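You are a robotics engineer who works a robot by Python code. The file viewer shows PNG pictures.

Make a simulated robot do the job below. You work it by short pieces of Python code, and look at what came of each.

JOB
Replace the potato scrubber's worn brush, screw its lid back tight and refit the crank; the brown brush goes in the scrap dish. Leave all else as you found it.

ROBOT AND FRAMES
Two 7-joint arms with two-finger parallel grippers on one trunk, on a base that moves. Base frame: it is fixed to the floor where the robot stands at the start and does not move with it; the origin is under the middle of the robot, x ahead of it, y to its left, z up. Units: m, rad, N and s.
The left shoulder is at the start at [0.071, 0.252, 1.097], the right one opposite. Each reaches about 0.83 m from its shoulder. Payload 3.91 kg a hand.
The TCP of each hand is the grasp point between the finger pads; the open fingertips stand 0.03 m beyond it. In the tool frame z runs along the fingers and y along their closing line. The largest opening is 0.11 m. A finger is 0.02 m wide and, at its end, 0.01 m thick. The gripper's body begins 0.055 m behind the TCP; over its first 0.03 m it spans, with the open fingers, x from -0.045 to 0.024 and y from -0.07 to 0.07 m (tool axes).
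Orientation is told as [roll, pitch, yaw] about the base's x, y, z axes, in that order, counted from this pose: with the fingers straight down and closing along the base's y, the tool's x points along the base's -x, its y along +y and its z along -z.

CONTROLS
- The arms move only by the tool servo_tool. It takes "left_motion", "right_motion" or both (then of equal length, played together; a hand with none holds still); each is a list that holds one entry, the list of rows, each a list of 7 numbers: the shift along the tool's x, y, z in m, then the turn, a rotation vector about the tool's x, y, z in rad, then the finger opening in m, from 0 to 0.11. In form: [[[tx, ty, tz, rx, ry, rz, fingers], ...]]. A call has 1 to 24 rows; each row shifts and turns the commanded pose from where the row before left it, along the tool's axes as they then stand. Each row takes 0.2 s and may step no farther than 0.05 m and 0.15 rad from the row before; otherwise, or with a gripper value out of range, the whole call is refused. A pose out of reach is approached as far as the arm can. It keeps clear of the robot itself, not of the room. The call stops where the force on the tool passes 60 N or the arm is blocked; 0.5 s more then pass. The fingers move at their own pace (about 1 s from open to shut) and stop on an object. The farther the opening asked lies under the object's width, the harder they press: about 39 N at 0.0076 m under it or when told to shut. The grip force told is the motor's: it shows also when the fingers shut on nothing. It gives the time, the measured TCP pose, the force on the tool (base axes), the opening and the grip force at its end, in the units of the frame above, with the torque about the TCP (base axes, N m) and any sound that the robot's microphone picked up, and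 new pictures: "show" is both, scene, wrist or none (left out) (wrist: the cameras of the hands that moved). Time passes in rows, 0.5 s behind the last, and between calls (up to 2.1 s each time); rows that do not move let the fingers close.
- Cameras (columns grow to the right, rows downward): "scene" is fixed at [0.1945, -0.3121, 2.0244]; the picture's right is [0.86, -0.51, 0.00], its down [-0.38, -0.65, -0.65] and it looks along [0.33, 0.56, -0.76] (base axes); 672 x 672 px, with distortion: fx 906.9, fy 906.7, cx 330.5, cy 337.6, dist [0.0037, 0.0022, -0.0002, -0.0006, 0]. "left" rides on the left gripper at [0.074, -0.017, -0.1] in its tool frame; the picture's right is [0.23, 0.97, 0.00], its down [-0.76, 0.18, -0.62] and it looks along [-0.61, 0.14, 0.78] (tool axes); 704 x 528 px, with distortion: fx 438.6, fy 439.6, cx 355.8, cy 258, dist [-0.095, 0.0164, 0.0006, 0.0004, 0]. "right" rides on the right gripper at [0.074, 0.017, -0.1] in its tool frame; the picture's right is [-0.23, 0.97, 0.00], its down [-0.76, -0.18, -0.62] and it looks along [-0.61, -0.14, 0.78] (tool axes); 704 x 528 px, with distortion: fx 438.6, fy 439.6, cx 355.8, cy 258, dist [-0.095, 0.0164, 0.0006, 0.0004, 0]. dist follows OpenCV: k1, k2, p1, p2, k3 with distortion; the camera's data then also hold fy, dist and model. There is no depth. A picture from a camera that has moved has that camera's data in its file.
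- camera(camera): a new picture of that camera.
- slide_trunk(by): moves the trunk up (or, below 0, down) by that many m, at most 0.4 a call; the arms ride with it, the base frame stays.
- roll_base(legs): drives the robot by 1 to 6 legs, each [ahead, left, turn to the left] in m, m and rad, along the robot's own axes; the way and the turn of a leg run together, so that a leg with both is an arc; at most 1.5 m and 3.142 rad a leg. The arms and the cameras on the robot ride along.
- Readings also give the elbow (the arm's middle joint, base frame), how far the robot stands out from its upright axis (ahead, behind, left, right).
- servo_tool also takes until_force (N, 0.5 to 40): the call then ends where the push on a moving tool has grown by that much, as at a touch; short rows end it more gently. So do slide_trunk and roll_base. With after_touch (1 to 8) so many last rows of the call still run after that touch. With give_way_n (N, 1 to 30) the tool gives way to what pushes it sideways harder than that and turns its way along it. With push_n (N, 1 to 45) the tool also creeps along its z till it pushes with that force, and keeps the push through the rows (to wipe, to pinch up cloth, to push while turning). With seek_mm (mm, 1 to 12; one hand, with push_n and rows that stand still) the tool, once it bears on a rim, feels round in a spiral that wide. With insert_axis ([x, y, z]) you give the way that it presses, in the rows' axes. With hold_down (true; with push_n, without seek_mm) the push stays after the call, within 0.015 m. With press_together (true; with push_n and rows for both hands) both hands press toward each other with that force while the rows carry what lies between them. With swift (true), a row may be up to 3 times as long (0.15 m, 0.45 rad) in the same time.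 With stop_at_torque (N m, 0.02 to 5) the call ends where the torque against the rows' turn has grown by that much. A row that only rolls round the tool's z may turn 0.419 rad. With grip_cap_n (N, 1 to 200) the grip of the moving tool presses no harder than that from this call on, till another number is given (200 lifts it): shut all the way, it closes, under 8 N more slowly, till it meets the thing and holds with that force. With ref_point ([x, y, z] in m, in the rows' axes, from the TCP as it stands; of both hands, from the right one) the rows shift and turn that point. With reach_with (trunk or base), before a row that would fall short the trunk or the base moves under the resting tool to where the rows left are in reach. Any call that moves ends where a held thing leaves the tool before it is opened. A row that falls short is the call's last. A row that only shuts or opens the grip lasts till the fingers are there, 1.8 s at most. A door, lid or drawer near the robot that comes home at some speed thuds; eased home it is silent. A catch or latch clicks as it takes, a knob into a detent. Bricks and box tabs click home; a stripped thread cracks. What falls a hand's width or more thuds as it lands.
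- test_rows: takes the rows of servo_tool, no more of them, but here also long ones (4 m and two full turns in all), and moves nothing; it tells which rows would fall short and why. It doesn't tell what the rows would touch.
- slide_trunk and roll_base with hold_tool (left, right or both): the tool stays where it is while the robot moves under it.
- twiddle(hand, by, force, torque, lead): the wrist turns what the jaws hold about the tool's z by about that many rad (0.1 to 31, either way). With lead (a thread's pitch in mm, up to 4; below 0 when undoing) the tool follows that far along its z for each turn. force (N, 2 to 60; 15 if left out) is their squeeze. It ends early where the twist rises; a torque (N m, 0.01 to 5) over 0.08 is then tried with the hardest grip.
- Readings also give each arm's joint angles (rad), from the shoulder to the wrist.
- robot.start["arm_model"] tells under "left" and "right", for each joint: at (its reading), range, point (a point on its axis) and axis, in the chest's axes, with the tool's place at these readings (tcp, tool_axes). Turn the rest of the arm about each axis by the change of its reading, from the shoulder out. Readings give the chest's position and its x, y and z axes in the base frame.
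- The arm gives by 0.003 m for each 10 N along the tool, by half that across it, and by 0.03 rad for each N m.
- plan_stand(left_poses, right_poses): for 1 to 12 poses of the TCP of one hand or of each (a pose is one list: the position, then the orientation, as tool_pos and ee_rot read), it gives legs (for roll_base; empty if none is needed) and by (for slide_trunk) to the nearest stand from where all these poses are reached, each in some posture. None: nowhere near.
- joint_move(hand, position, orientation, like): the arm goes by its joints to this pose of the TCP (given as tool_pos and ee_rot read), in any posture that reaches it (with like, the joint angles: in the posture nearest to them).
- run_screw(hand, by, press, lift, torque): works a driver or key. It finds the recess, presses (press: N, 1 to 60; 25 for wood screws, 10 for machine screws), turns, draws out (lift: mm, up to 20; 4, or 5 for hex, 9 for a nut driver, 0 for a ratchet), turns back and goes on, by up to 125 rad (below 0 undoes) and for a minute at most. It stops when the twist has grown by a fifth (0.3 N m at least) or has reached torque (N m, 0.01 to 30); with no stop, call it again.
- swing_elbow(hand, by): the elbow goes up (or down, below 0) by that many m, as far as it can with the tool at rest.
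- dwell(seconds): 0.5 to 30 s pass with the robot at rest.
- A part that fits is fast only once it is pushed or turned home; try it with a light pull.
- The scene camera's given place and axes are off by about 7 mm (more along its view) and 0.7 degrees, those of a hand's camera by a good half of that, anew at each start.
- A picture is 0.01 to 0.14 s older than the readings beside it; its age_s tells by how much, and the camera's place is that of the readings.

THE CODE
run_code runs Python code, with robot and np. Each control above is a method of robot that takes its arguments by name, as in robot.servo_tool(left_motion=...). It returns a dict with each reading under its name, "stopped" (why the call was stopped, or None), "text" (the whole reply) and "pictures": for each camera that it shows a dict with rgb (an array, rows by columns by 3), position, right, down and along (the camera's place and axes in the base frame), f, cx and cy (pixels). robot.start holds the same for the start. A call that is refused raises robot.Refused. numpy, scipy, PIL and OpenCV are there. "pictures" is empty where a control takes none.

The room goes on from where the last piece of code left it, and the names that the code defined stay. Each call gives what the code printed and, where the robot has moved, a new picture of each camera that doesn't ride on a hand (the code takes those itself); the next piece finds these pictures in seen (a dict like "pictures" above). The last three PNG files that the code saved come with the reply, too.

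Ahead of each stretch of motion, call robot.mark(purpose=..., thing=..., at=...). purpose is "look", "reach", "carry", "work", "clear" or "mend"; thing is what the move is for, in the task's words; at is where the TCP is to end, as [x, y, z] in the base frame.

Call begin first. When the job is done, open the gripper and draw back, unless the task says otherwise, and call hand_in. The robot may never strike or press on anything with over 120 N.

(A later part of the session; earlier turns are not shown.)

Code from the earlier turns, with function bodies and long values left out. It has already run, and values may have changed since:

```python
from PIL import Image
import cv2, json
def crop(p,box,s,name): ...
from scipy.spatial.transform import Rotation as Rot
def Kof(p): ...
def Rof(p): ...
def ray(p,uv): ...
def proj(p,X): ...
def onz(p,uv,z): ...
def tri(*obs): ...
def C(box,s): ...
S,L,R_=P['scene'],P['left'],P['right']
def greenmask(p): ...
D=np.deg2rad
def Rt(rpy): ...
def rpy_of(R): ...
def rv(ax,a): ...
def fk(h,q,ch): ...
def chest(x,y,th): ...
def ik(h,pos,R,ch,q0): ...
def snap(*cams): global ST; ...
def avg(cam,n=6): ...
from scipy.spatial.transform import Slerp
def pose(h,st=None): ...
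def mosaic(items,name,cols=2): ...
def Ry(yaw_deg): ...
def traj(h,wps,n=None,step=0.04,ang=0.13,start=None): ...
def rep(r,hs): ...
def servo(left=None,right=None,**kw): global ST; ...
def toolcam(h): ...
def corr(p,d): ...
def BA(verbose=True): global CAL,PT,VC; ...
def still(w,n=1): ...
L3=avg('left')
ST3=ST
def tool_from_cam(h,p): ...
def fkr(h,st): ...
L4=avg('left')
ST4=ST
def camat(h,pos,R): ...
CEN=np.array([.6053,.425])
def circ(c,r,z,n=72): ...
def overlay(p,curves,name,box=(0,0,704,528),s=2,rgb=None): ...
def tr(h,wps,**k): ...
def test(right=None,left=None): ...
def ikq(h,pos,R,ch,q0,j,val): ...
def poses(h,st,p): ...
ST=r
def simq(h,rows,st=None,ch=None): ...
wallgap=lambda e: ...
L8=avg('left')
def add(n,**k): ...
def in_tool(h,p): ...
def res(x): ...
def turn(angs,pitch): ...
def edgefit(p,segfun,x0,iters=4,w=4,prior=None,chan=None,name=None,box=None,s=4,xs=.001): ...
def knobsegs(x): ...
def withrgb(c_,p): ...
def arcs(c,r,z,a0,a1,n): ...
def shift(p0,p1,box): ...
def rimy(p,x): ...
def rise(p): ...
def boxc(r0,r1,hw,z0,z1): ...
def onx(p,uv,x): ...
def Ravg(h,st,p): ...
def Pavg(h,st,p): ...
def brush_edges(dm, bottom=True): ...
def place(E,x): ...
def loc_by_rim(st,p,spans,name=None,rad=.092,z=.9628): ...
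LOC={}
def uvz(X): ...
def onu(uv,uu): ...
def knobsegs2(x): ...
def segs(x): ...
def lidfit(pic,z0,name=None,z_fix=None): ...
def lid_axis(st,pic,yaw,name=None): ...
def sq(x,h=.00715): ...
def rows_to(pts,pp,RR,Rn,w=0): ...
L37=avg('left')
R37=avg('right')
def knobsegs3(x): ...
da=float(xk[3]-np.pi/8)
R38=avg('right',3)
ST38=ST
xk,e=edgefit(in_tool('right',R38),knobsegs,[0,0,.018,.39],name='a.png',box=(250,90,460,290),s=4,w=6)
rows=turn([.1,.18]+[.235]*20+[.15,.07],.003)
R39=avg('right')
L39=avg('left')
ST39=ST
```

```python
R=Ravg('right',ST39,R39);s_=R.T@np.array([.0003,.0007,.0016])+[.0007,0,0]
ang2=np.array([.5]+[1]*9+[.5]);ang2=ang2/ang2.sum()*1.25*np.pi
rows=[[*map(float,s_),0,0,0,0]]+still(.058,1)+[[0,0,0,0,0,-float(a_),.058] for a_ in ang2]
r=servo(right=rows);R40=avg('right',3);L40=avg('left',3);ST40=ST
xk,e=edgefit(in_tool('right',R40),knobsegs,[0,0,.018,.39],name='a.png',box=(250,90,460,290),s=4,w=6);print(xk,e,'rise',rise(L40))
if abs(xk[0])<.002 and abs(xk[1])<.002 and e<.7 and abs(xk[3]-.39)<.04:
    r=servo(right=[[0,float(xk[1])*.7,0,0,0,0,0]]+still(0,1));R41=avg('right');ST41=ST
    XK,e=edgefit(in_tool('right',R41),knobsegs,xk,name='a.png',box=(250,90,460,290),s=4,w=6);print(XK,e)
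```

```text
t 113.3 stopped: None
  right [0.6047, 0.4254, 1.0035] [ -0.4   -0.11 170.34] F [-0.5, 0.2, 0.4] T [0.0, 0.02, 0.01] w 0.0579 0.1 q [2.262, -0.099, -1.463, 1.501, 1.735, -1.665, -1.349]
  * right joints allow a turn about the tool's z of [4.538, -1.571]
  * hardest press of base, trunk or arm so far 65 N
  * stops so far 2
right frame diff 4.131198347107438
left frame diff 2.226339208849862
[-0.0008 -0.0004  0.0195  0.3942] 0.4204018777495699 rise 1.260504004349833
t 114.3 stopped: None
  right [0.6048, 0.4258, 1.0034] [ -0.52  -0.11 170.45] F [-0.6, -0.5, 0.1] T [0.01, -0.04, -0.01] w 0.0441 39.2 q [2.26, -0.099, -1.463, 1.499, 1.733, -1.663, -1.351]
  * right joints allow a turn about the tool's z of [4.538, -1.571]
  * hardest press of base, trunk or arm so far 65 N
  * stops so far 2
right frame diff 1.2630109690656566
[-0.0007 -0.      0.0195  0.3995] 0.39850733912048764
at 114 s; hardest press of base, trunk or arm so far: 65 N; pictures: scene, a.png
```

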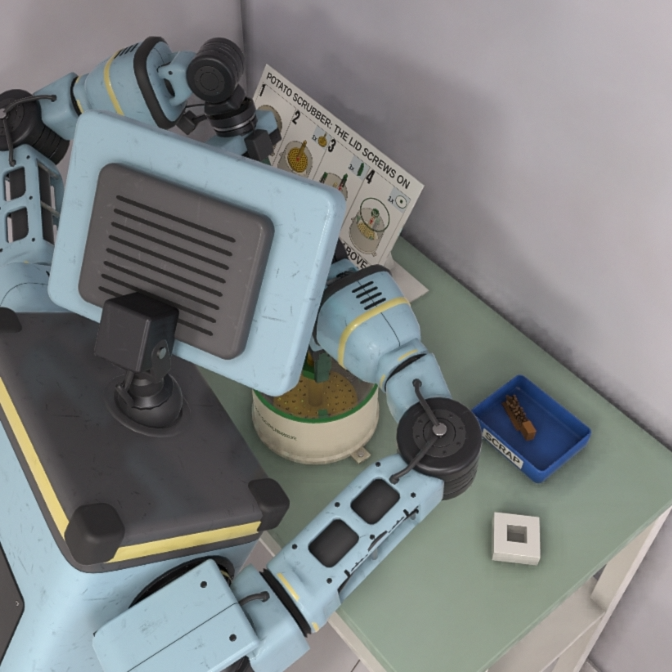

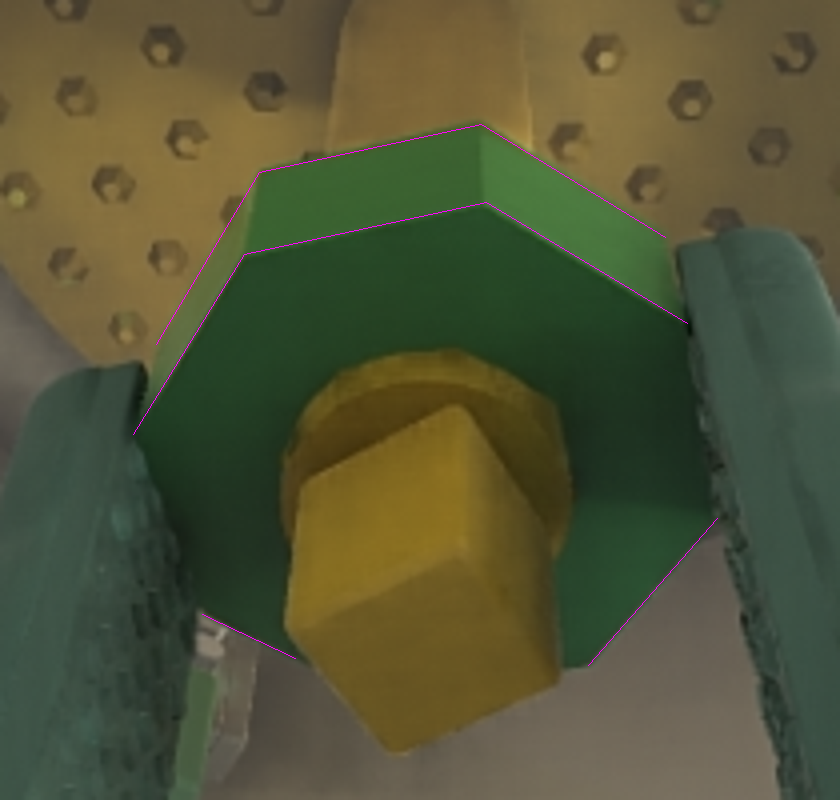

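```python
rows=turn([.09]+[.148]*14+[.1,.07]+[.04]*7,.003);rows[0][2]+=.0003
r=servo(right=rows,ref_point=[-.0007,.0001,0],stop_at_torque=.35)
R42=avg('right');L42=avg('left');ST42=ST;poses('right',ST42,R42)
print('rise',rise(L42),lidfit(L42,.969,'b.png'));print(edgefit(in_tool('right',R42),knobsegs,XK))
```

```text
t 121.3 stopped: None
  right [0.6037, 0.425, 1.0025] [-0.57 -0.17 21.08] F [3.1, 0.3, 3.7] T [-0.28, -0.13, 0.36] w 0.0441 38.9 q [2.407, -0.105, -1.621, 1.497, 1.885, -1.52, 1.223]
  * right joints allow a turn about the tool's z of [1.92, -4.189]
  * hardest press of base, trunk or arm so far 65 N
  * stops so far 2
right frame diff 2.891346885043618
left frame diff 0.9384245509067952
right [0.6037 0.425  1.0025] [0.6052 0.4262 1.0018] [0.6048 0.4255 1.0021]
rise 0.04916220145815348 (array([-0.    ,  0.0029,  0.969 ]), np.float64(0.10087006643789727))
(array([-0.0007, -0.    ,  0.0195,  0.4016]), np.float64(0.4345351056942147))
at 121 s; hardest press of base, trunk or arm so far: 65 N; pictures: scene, b.png
```

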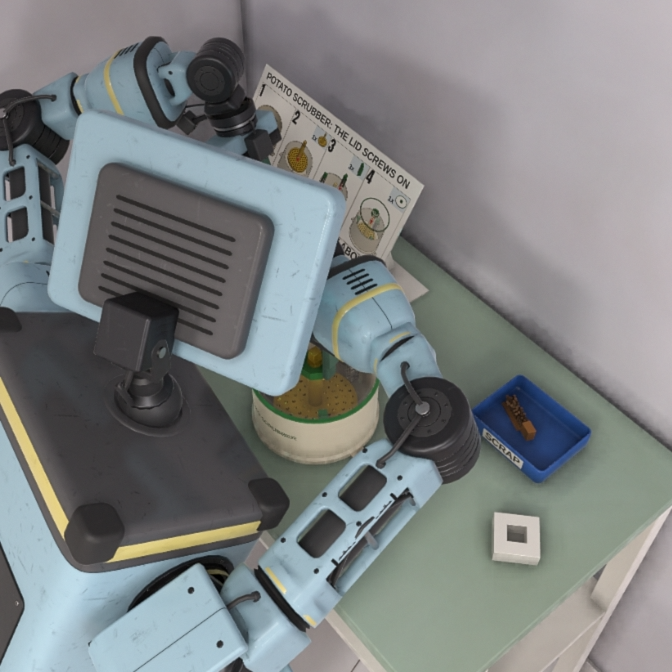

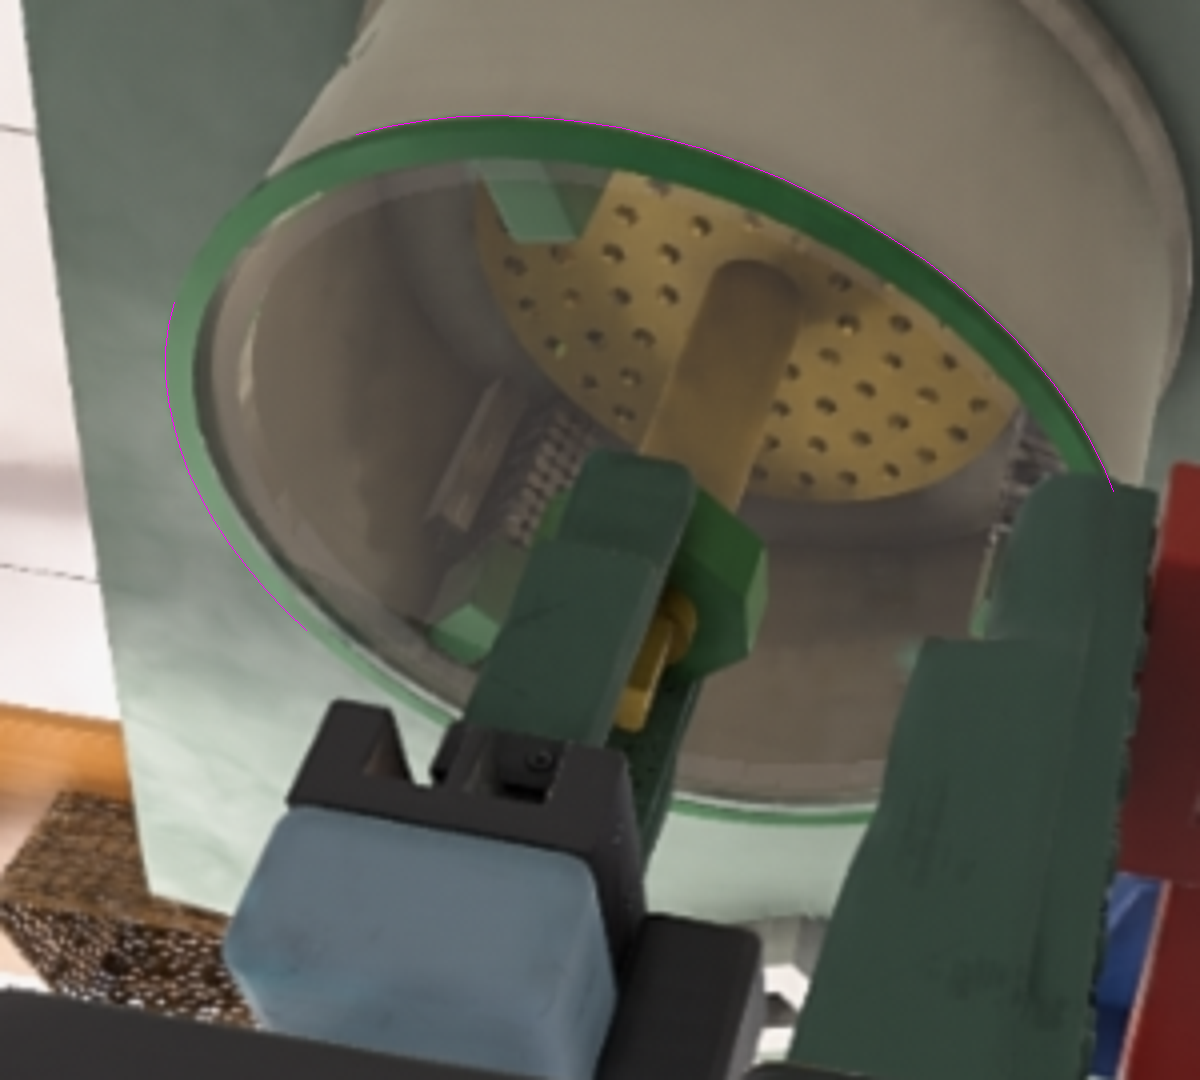

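```python
r=servo(right=turn([.015]*16,0),ref_point=[-.0007,.0001,0],stop_at_torque=.55)
R43=avg('right');L43=avg('left');ST43=ST;poses('right',ST43,R43)
print('rise',rise(L43));print(edgefit(in_tool('right',R43),knobsegs,XK),np.degrees(rpy_of(Ravg('right',ST42,R42))),np.degrees(rpy_of(Ravg('right',ST43,R43))))
```

```text
t 122.6 stopped: stopped in row 5 (right hand): the torque grew by the amount asked; the commanded pose is now the measured one
  right [0.6036, 0.4249, 1.0025] [-0.4  -0.17 19.08] F [0.9, 0.6, 0.5] T [-0.02, 0.29, 0.12] w 0.0441 39.2 q [2.407, -0.103, -1.62, 1.497, 1.885, -1.518, 1.26]
  * right joints allow a turn about the tool's z of [1.92, -4.189]
  * hardest press of base, trunk or arm so far 65 N
  * stops so far 2
  * stopped in row 5 (right hand) the torque grew by the amount asked; the commanded pose is now the measured one
right frame diff 5.476302442033976
left frame diff 1.0910391198921028
right [0.6036 0.4249 1.0025] [0.6044 0.4267 1.0019] [0.6051 0.4255 1.0026]
rise -0.025296455883622383
(array([-0.0008, -0.    ,  0.0194,  0.3988]), np.float64(0.40817856773036965)) [-0.4977 -0.1561 21.1327] [-0.3228 -0.2069 19.0165]
at 123 s; hardest press of base, trunk or arm so far: 65 N; pictures: scene
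```

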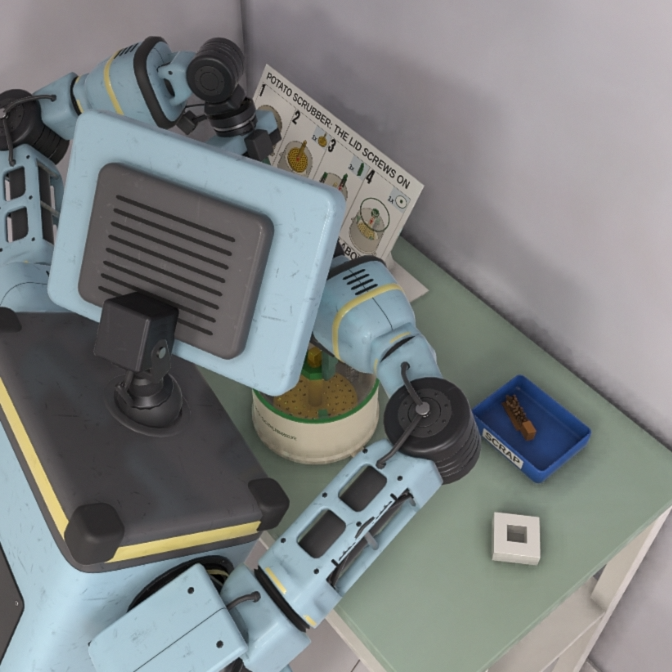

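```python
p,R=pose('right');Pc=Pavg('left',ST4,L4);Rc=Ravg('left',ST4,L4);print(Pc,Pavg('left',ST3,L3),np.degrees(rpy_of(Rc)))
rr_=still(.062,1)+[[0,0,-d,0,0,0,.062] for d in(.008,.016,.022)]
p1=p+R@np.array([0,0,-.046])
rr_+=traj('right',[([.604,.39,1.078],Ry(19),.062),([.60,.18,1.10],Ry(19),.062)],start=(p1,R,.062),n=8)+still(.062,3)
rl_=still(0,6)+traj('left',[([.612,.48,1.092],Rt([0,D(-3),D(-79)]),0),([Pc[0],Pc[1],1.052],Ry(-81.6),0)],n=9)
print(len(rr_),len(rl_),robot.test_rows(left_motion=[rl_],right_motion=[rr_])['text'])
[print(q.round(2),e,round(wallgap(e),3)) for q,e in simq('left',rl_[6:])]
print(robot.test_rows(left_motion=[rl_+[[0,0,.02,0,0,0,0]]*2],right_motion=[rr_+still(.062,2)])['text'])
```

```text
[0.6059 0.4266 1.0537] [0.6064 0.4262 1.0175] [  0.068   -0.0443 -81.5279]
15 15 every row is in reach
[-0.11  2.    1.11  1.87  2.19 -1.58 -0.48] [0.3709 0.8479 1.2241] 0.045
[-0.12  2.07  1.12  1.91  2.2  -1.55 -0.44] [0.3836 0.8363 1.2384] 0.058
[-0.13  2.14  1.12  1.95  2.2  -1.52 -0.39] [0.3978 0.8223 1.2525] 0.073
[-0.15  2.22  1.12  1.99  2.2  -1.49 -0.35] [0.4133 0.8056 1.2659] 0.092
[-0.17  2.31  1.13  2.01  2.2  -1.46 -0.31] [0.4299 0.7861 1.2782] 0.114
[-0.2   2.39  1.13  2.02  2.2  -1.43 -0.27] [0.4471 0.7636 1.2888] 0.138
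[-0.23  2.47  1.13  2.03  2.2  -1.39 -0.23] [0.4628 0.742  1.2955] 0.161
[-0.26  2.55  1.13  2.04  2.18 -1.34 -0.19] [0.4787 0.7201 1.2985] 0.185
[-0.28  2.59  1.13  2.04  2.17 -1.32 -0.17] [0.4867 0.7085 1.2991] 0.198
every row is in reach
at 123 s; hardest press of base, trunk or arm so far: 65 N; pictures: scene
```

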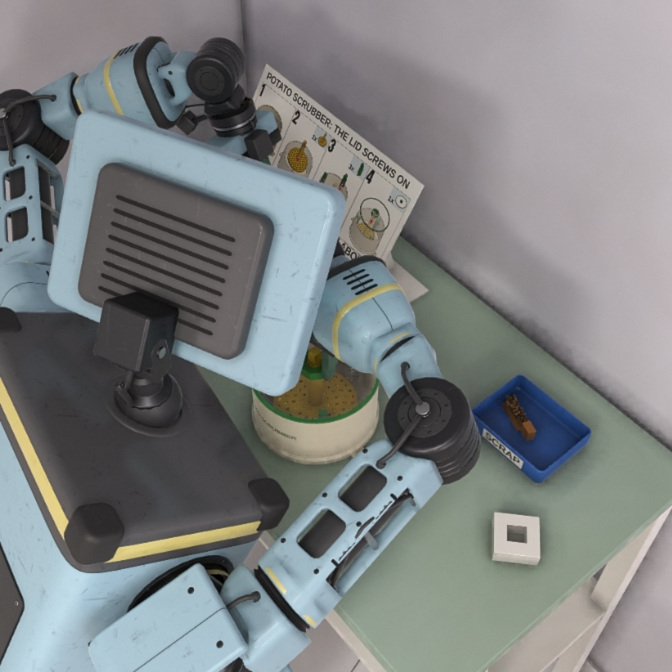

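```python
robot.mark(purpose="clear",thing="lid",at=[.604,.425,1.05])
r=servo(right=rr_[:4]);L44=avg('left');R44=avg('right');ST44=ST;print('rise',rise(L44))
print(edgefit(in_tool('right',R44),knobsegs,[0,0,.0655,.39],w=5))
mosaic([(L8,(50,40,330,250),2.5),(L44,(50,40,330,250),2.5)],'c.png')
robot.mark(purpose="carry",thing="crank",at=[.606,.426,1.0175])
r=servo(left=rl_[4:],right=rr_[4:]);L45=avg('left');ST45=ST;poses('left',ST45,L45)
mosaic([(L4,(250,50,470,280),3),(L45,(250,50,470,280),3)],'a.png');crop(L45,(0,0,704,380),2,'b.png')
```

```text
t 124.1 stopped: None
  right [0.6023, 0.4256, 1.0493] [-0.4  -0.17 19.08] F [0.3, 0.1, -0.3] T [-0.01, 0.0, -0.02] w 0.062 0.0 q [2.463, -0.108, -1.548, 1.445, 1.937, -1.602, 1.237]
  * right joints allow a turn about the tool's z of [1.92, -4.189]
  * hardest press of base, trunk or arm so far 65 N
  * stops so far 2
left frame diff 7.923520539198806
right frame diff 12.479704717630854
rise 0.11424186234873039
(array([-0.002 , -0.0008,  0.0665,  0.3912]), np.float64(0.207912363629135))
t 126.7 stopped: None
  left [0.6056, 0.4285, 1.054] [  0.    -0.23 -81.88] F [0.6, 0.0, -0.5] T [-0.02, 0.0, 0.0] w 0.0293 39.0 q [-0.38, 2.559, 1.255, 2.025, 2.105, -1.412, -0.126]
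  right [0.6016, 0.1802, 1.1008] [-0.06  0.06 19.08] F [0.1, -0.8, -0.4] T [-0.03, 0.01, -0.01] w 0.062 0.1 q [2.513, 0.611, -1.456, 1.97, 2.039, -1.752, 1.1]
  * left joints allow a turn about the tool's z of [2.967, -3.142]
  * right joints allow a turn about the tool's z of [2.094, -4.189]
  * hardest press of base, trunk or arm so far 65 N
  * stops so far 2
left frame diff 2.335261349288338
left [0.6056 0.4285 1.054 ] [0.6082 0.4278 1.055 ] [0.6062 0.4296 1.0545]
at 127 s; hardest press of base, trunk or arm so far: 65 N; pictures: scene, c.png, a.png, b.png
```

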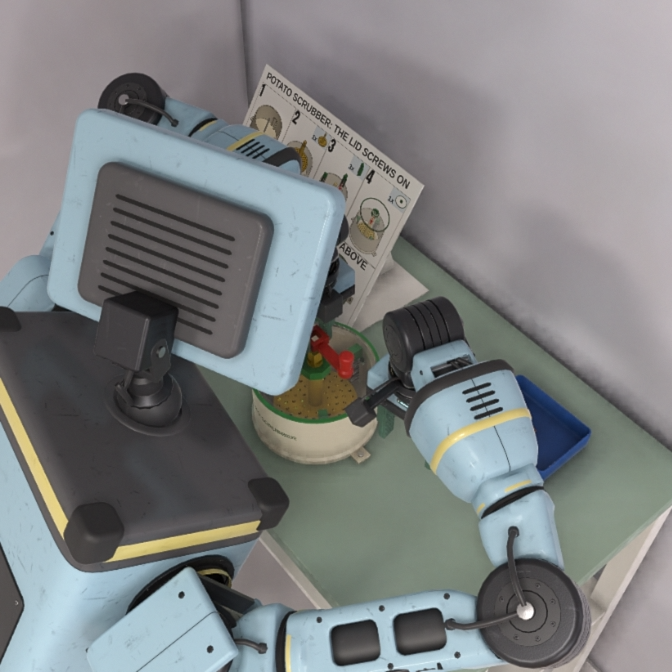

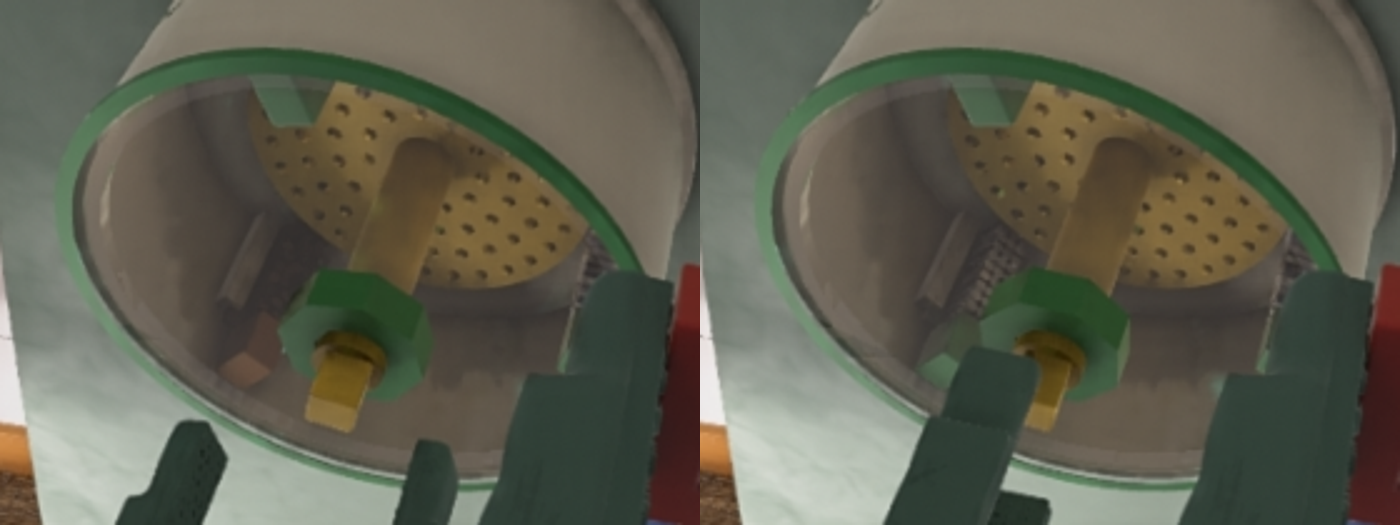

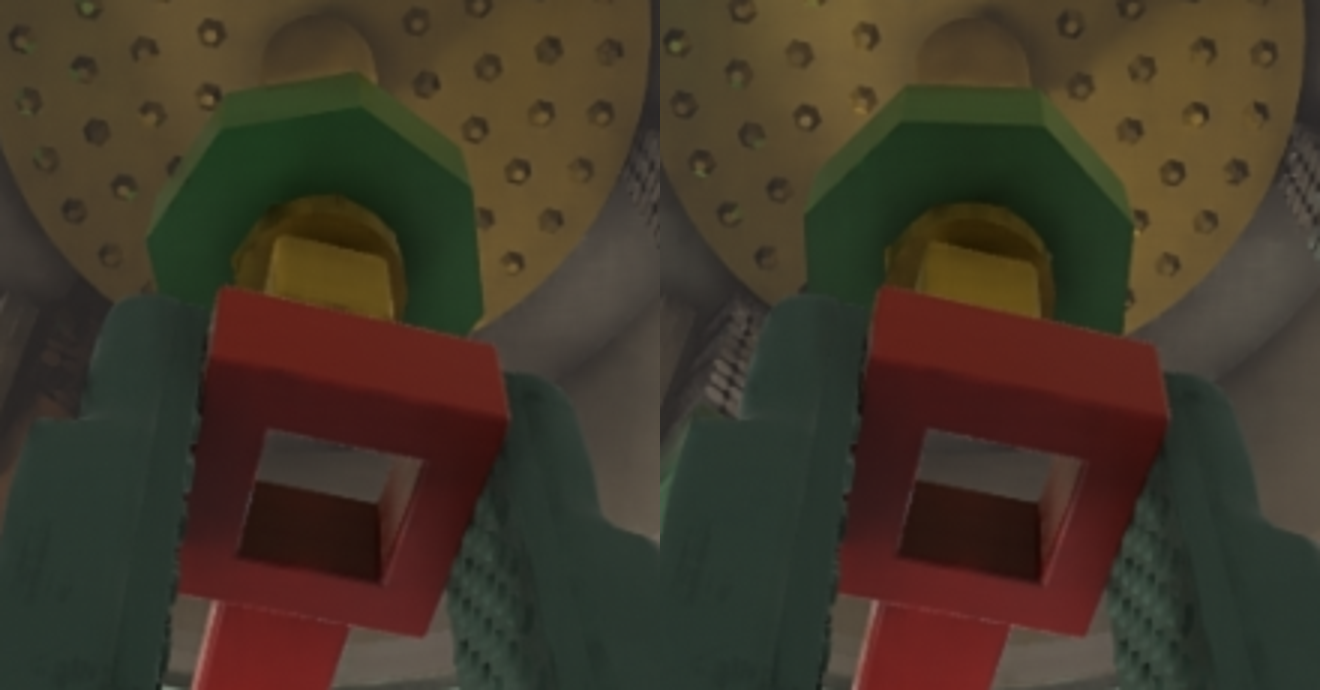

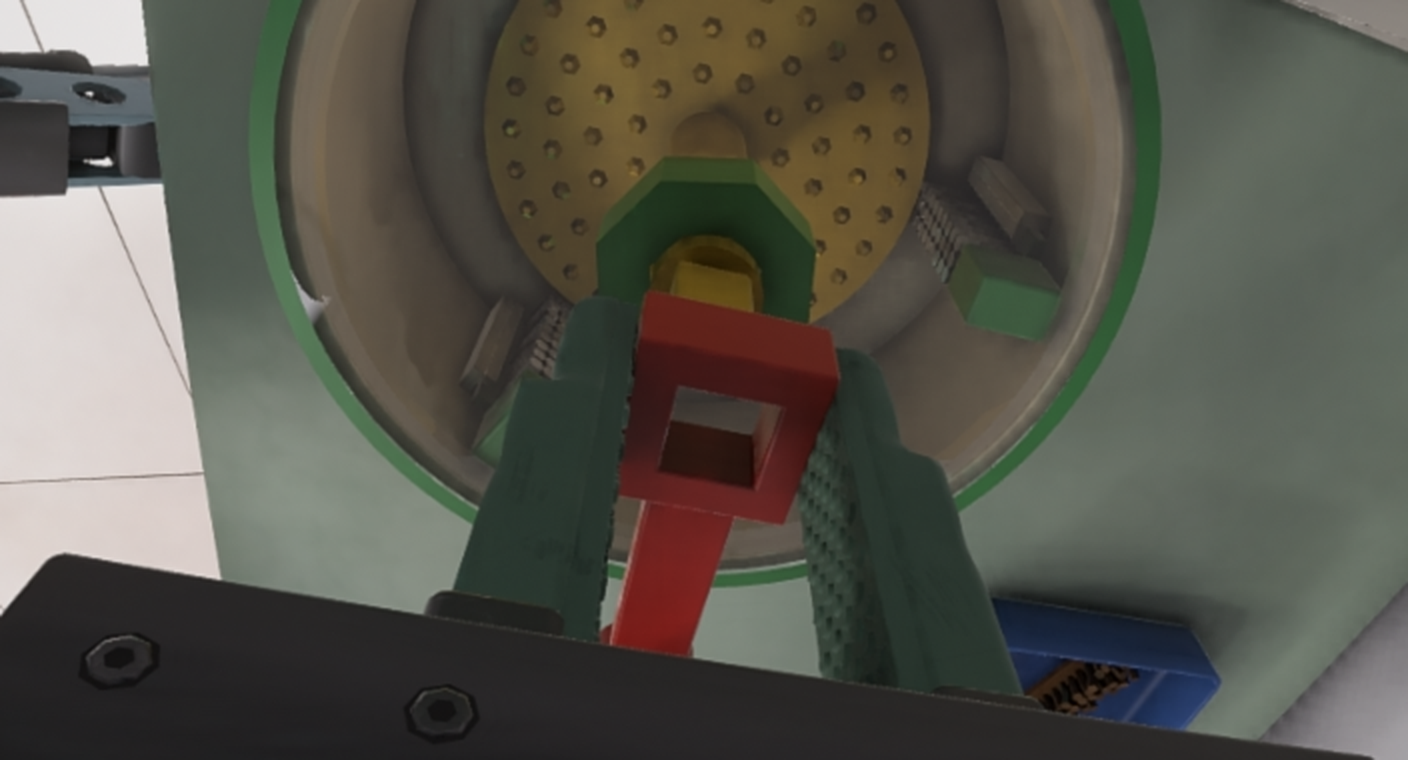

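```python
def knobL(x):
    t=x[3]+np.arange(-3,4)*np.pi/4;T=np.c_[.024*np.cos(t),.024*np.sin(t),np.zeros(7)]+x[:3];B=T+[0,0,.015];out=[]
    for i in range(6):
        m=np.degrees(KA+(i-2.5)*np.pi/4)
        if abs(m)<KM: out.append((T[i],T[i+1]))
        if -60<m<40: out.append((B[i],B[i+1]))
    return out
def locL(st,pic,ka,km,name=None):
    global KA,KM
    KA,KM=ka,km;R=Ravg('left',st,pic);p0=Pavg('left',st,pic);cam=camat('left',p0,R);cam['rgb']=pic['rgb'];R_0=Ry(-81.6)
    def segs(x):
        s_=[(np.r_[CEN,.982]-x[:3]+R_0@A,np.r_[CEN,.982]-x[:3]+R_0@B) for A,B in knobL(np.r_[0,0,0,x[3]])]
        for a0,a1 in[(-185,-140),(-22,10)]: s_+=arcs(CEN-x[:2],RL,.967-x[2],a0,a1,5)
        return s_
    x,e=edgefit(cam,segs,[0,0,0,ka],name=name,box=(60,0,660,340),s=2.4,w=5,iters=5);return p0+x[:3],R,x,e
RL=.0978
for nm,st,pic,ka,km in[('3',ST3,L3,0,30),('4',ST4,L4,0,80),('45',ST45,L45,.2,85)]:
    LOC['L'+nm]=locL(st,pic,ka,km,{'45':'a.png'}.get(nm));p,R,x,e=LOC['L'+nm];print(nm,p,x,e,np.degrees(rpy_of(R)),p+R@np.array([0,0,.028]))
# studs on the disc: rotor angle
def studs(nm,pic,z=.873):
    p,R=LOC[nm][:2];cam=camat('left',p,R);g=np.linspace(-.06,.06,481);X,Y=np.meshgrid(g,g);uv=proj(cam,np.c_[CEN[0]+X.ravel(),CEN[1]+Y.ravel(),np.full(X.size,z)]).astype(np.float32).reshape(481,481,2)
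    im=cv2.remap(pic['rgb'],uv[...,0],uv[...,1],cv2.INTER_CUBIC);gr=im.astype(np.float32).mean(2);return im,gr/cv2.GaussianBlur(gr,(0,0),12),((np.abs(X)>.036)&(X**2+Y**2<.056**2)&(Y<.02)&(Y>-.035)).astype(np.uint8)
i4,g4,m=studs('L4',L4);i45,g45,_=studs('L45',L45)
cc,W=cv2.findTransformECC(g4,g45,np.eye(2,3,dtype=np.float32),cv2.MOTION_EUCLIDEAN,(3,200,1e-7),m,3);print(cc,np.degrees(np.arctan2(W[1,0],W[0,0])),(W@[240,240,1]-240)*.25,'mm')
Image.fromarray(np.hstack([i4,i45])).save('b.png')
mosaic([(L4,(320,105,395,165),9),(L45,(320,105,395,165),9),(L3,(320,188,400,253),8.4),(L4,(320,188,400,253),8.4)],'c.png')
```

```text
3 [0.6061 0.4259 1.0159] [-0.0002 -0.0003 -0.0016  0.0035] 0.29934324323330025 [  0.0436  -0.0477 -81.517 ] [0.6062 0.4259 0.9879]
4 [0.6062 0.4261 1.0515] [ 0.0004 -0.0005 -0.0021  0.0036] 0.2006760146636164 [  0.068   -0.0443 -81.5279] [0.6063 0.4261 1.0235]
45 [0.6072 0.4277 1.0514] [ 0.0006 -0.0009 -0.0031  0.2036] 0.29011155979012326 [ -0.0048  -0.2131 -81.7926] [0.6072 0.4276 1.0234]
code74:23: RuntimeWarning: invalid value encountered in divide
  im=cv2.remap(pic['rgb'],uv[...,0],uv[...,1],cv2.INTER_CUBIC);gr=im.astype(np.float32).mean(2);return im,gr/cv2.GaussianBlur(gr,(0,0),12),((np.abs(X)>.036)&(X**2+Y**2<.056**2)&(Y<.02)&(Y>-.035)).astype(np.uint8)
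Traceback (most recent call last):
  File "code74", line 25, in <module>
    cc,W=cv2.findTransformECC(g4,g45,np.eye(2,3,dtype=np.float32),cv2.MOTION_EUCLIDEAN,(3,200,1e-7),m,3);print(cc,np.degrees(np.arctan2(W[1,0],W[0,0])),(W@[240,240,1]-240)*.25,'mm')
         ~~~~~~~~~~~~~~~~~~~~^^^^^^^^^^^^^^^^^^^^^^^^^^^^^^^^^^^^^^^^^^^^^^^^^^^^^^^^^^^^^^^^^^^^^^^^^^^
cv2.error: OpenCV(4.12.0) /io/opencv/modules/video/src/ecc.cpp:574: error: (-7:Iterations do not converge) NaN encountered. in function 'findTransformECC'
at 127 s; hardest press of base, trunk or arm so far: 65 N; pictures: a.png
```

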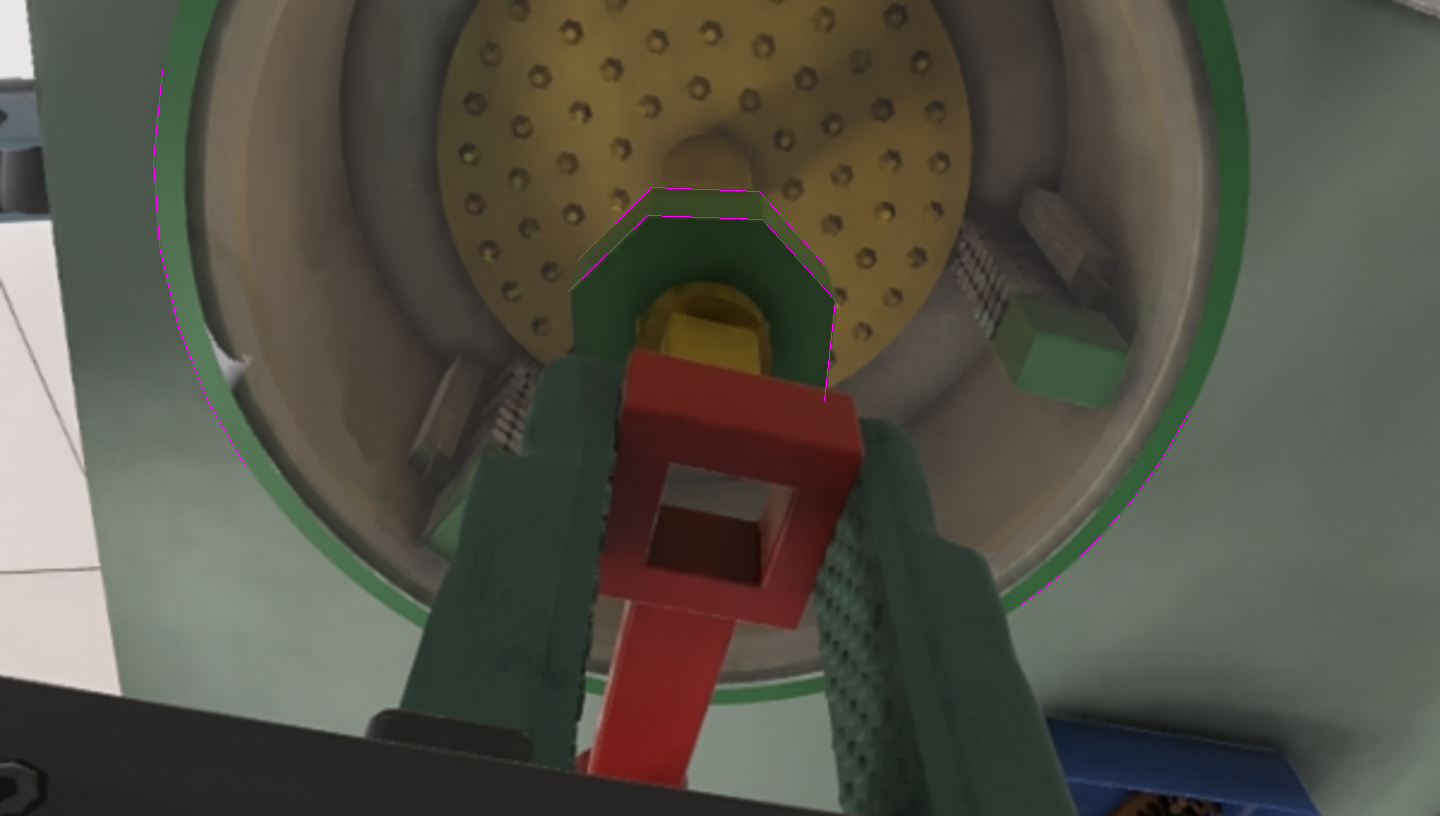

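```python
g4=np.nan_to_num(g4,nan=1);g45=np.nan_to_num(g45,nan=1)
cc,W=cv2.findTransformECC(g4,g45,np.eye(2,3,dtype=np.float32),cv2.MOTION_EUCLIDEAN,(3,200,1e-7),m,3);print(cc,np.degrees(np.arctan2(W[1,0],W[0,0])),(W@[240,240,1]-240)*.25,'mm')
mosaic([(L4,(320,105,395,165),9),(L45,(320,105,395,165),9),(L3,(320,188,400,253),8.4),(L4,(320,188,400,253),8.4)],'c.png')
```

```text
0.8402201978086224 0.0014596531 [-0.1683  0.1423] mm
at 127 s; hardest press of base, trunk or arm so far: 65 N; pictures: c.png
```

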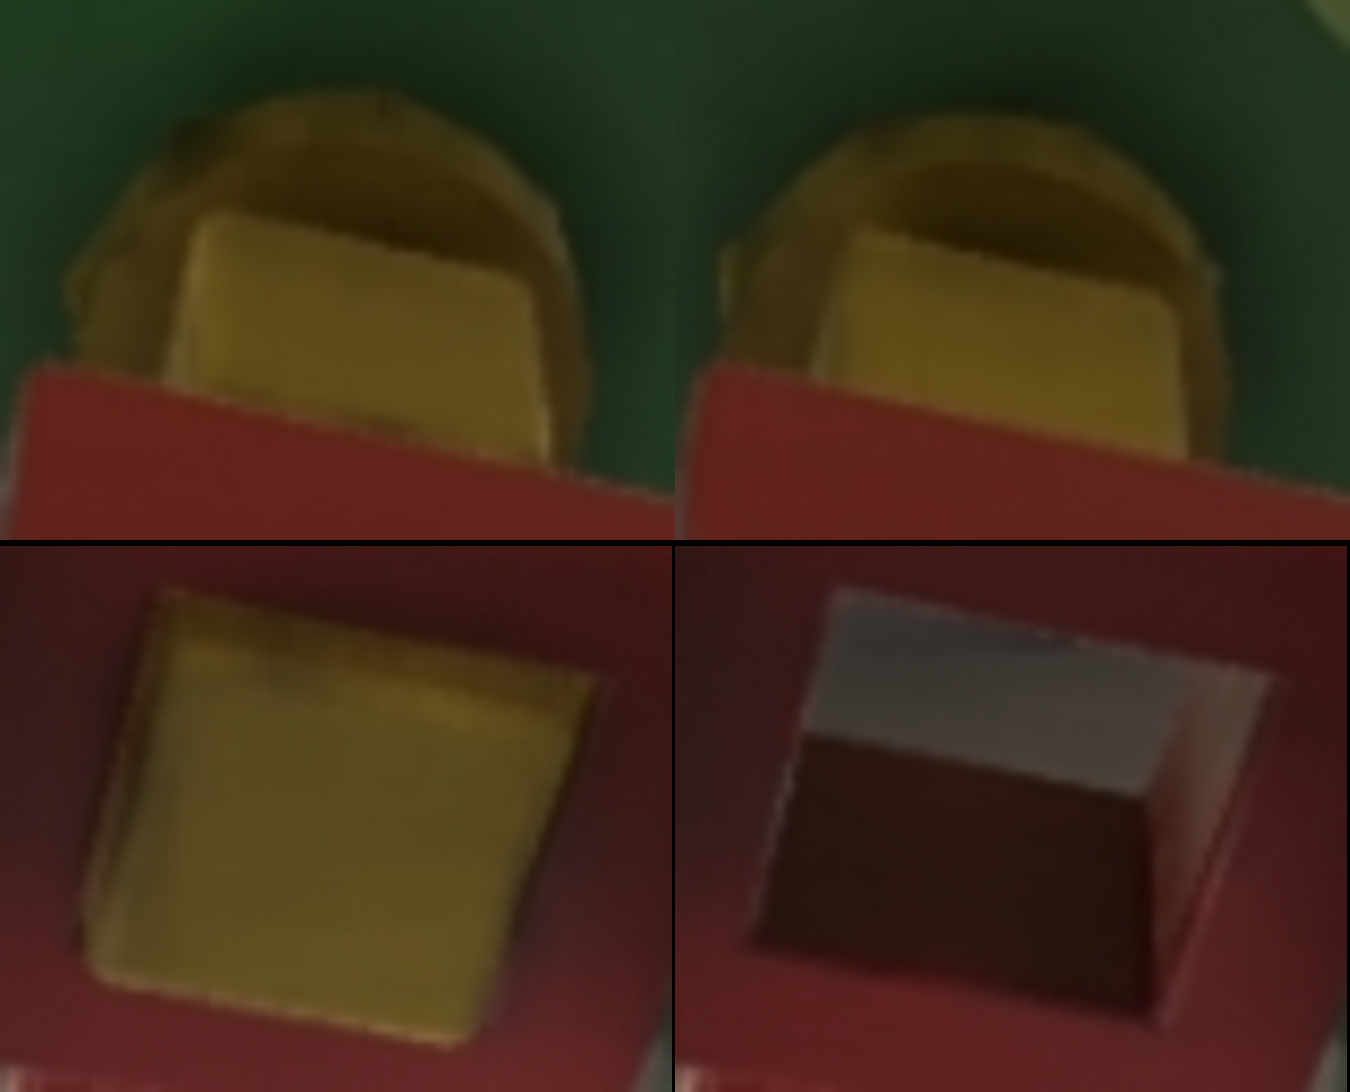

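```python
p,R=LOC['L45'][:2];Rn=Slerp([0,1],Rot.from_matrix([R,Ry(-81.55)]))(.6).as_matrix();HUB=np.array([.6062,.42595,0])
tg6=np.r_[(HUB-Rn@[0,0,.028])[:2],1.0355]
r=servo(left=traj('left',[(tg6+[0,0,.007],Rn,0),(tg6,Rn,0)],start=(p,R),step=.006));L46=avg('left');ST46=ST
LOC['L46']=locL(ST46,L46,.2,50,'a.png');p,R,x,e=LOC['L46'];print(p,x,e,np.degrees(rpy_of(R)),p+R@np.array([0,0,.028])-HUB)
```

```text
t 127.8 stopped: None
  left [0.6056, 0.4253, 1.0357] [ -0.11  -0.11 -81.47] F [-0.7, -0.2, 0.0] T [0.02, 0.01, 0.02] w 0.0293 39.4 q [-0.424, 2.557, 1.267, 2.046, 2.063, -1.401, -0.093]
  * left joints allow a turn about the tool's z of [2.967, -2.967]
  * hardest press of base, trunk or arm so far 65 N
  * stops so far 2
left frame diff 0.8183091569100092
[0.6065 0.4257 1.0347] [ 0.0003 -0.0001 -0.0022  0.211 ] 0.2973997035925854 [ -0.1033  -0.1829 -81.5709] [ 0.0003 -0.0004  1.0067]
at 128 s; hardest press of base, trunk or arm so far: 65 N; pictures: scene, a.png
```

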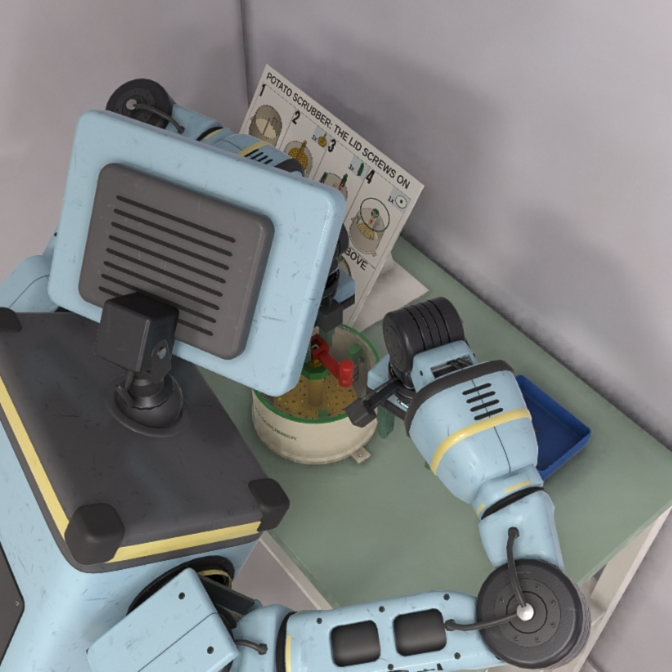

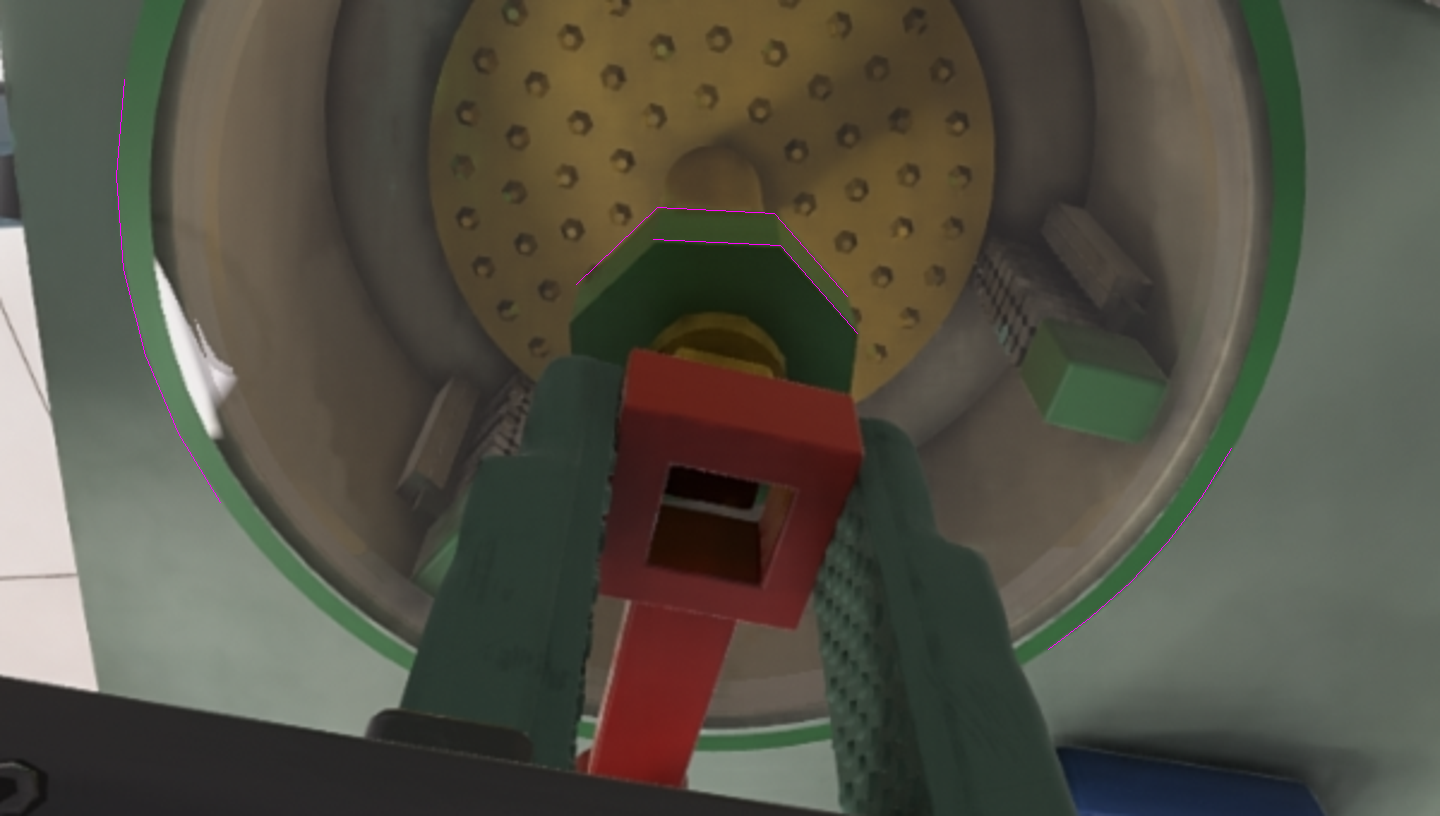

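```python
robot.mark(purpose="work",thing="crank",at=[.606,.426,1.0175])
xy=p[:2]+[-.0003,.0003];pts=[np.r_[xy,p[2]-d] for d in[.001,.0025,.004,.0055,.008,.011,.014,.016,.0175,.019,.0205,.022,.0235,.025,.0265]]
r=servo(left=rows_to(pts,p,R,R),until_force=12);L47=avg('left');ST47=ST
LOC['L47']=locL(ST47,L47,.2,45);p,R,x,e=LOC['L47'];print(p,x,e,np.degrees(rpy_of(R)),p+R@np.array([0,0,.028])-HUB)
mosaic([(L3,(250,80,470,290),3),(L47,(250,80,470,290),3)],'a.png')
```

```text
t 131.3 stopped: stopped in row 15 (left hand): the force on the tool changed by as much as was asked; the commanded pose now lies on the row's line, as far along as the tool got
  left [0.6043, 0.4264, 1.0171] [ -0.11  -0.29 -81.76] F [1.2, 1.0, 0.2] T [0.01, 0.0, 0.0] w 0.0293 39.8 q [-0.468, 2.557, 1.255, 2.07, 2.014, -1.372, -0.07]
  * left joints allow a turn about the tool's z of [2.967, -2.967]
  * hardest press of base, trunk or arm so far 65 N
  * stops so far 2
  * stopped in row 15 (left hand) the force on the tool changed by as much as was asked; the commanded pose now lies on the row's line, as far along as the tool got
left frame diff 1.6885841726928374
[0.6062 0.4253 1.0159] [ 0.0007  0.0001 -0.0012  0.2091] 0.2969616403476312 [ -0.1428  -0.2363 -81.7154] [-0.0001 -0.0008  0.9879]
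at 131 s; hardest press of base, trunk or arm so far: 65 N; pictures: scene, a.png
```

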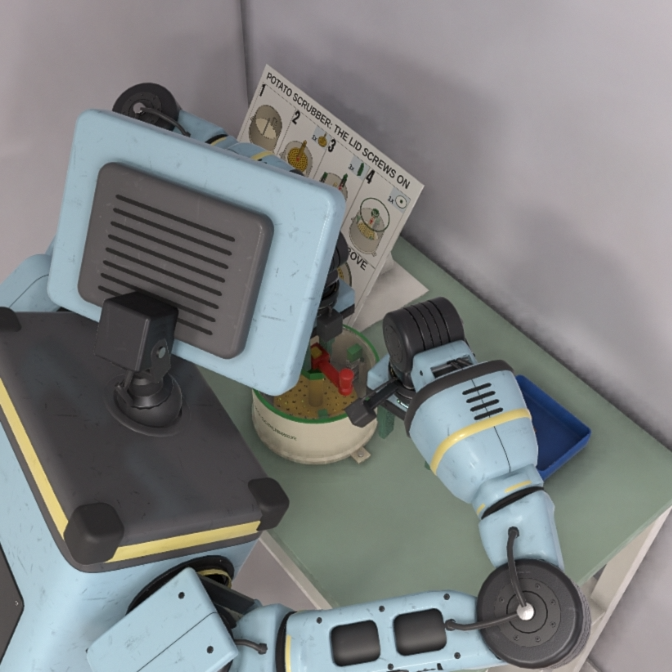

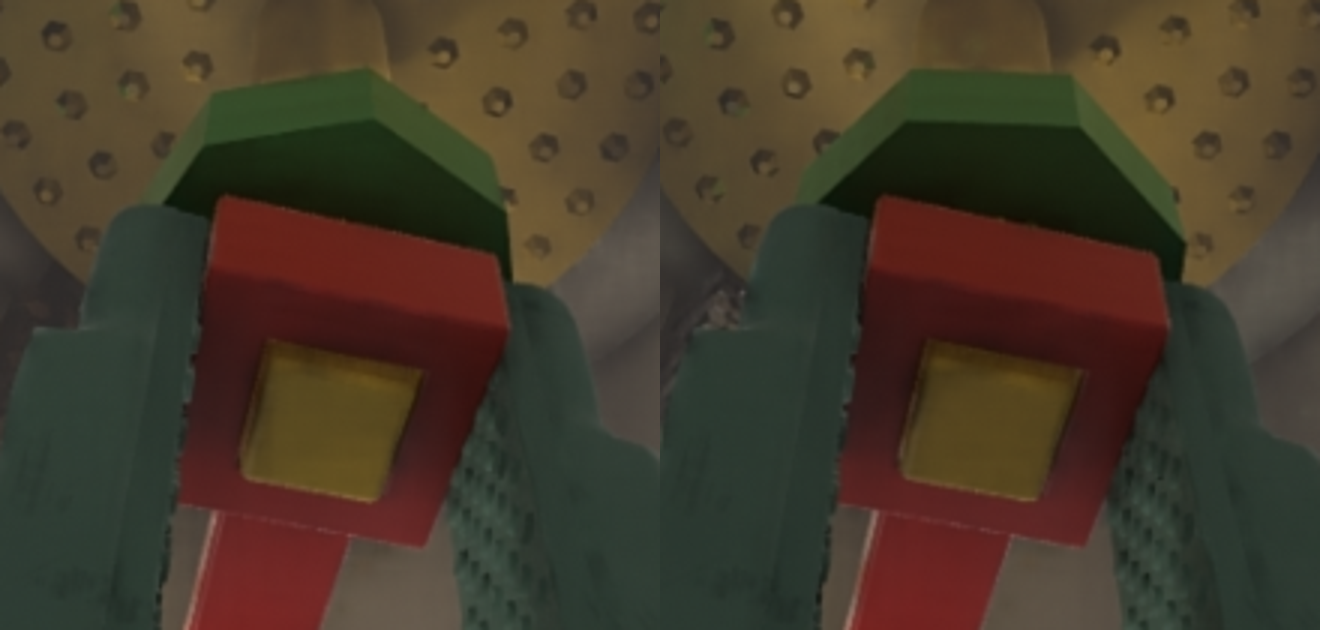

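```python
robot.mark(purpose="clear",thing="crank",at=[.603,.48,1.14])
p,R=pose('left');p1=p+[0,0,.04]
rows=still(.05)+rows_to([p+[0,0,d] for d in(.007,.021,.04)],p,R,R,.05)+traj('left',[([.605,.44,1.10],R,.05),([.603,.48,1.14],R,.05)],start=(p1,R,.05),step=.03)
t=robot.test_rows(left_motion=[rows])['text'];print(t,min(wallgap(e) for q,e in simq('left',rows)))
if 'every row' in t:
    r=servo(left=rows);L48=avg('left');R48=avg('right');S48=avg('scene')
    crop(L48,(130,0,580,300),3,'a.png');crop(R48,(0,0,704,380),2,'b.png');mosaic([(S,(230,290,610,590),1.8),(S48,(230,290,610,590),1.8)],'c.png')
    print(shift(S,S48,(336,368,354,392)))
```

```text
every row is in reach 0.15286352828733002
t 133.8 stopped: None
  left [0.6037, 0.4772, 1.1405] [  0.29   0.11 -81.53] F [-1.4, -0.1, 0.5] T [0.03, -0.01, -0.01] w 0.0504 0.0 q [-0.304, 2.436, 1.382, 1.925, 2.203, -1.67, -0.236]
  * left joints allow a turn about the tool's z of [2.967, -3.316]
  * hardest press of base, trunk or arm so far 65 N
  * stops so far 2
left frame diff 5.055618328168044
right frame diff 12.389487022210744
scene frame diff 0.8280054209183674
(array([ 0.064 , -0.0665], dtype=float32), 0.864)
at 134 s; hardest press of base, trunk or arm so far: 65 N; pictures: scene, a.png, b.png, c.png
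```

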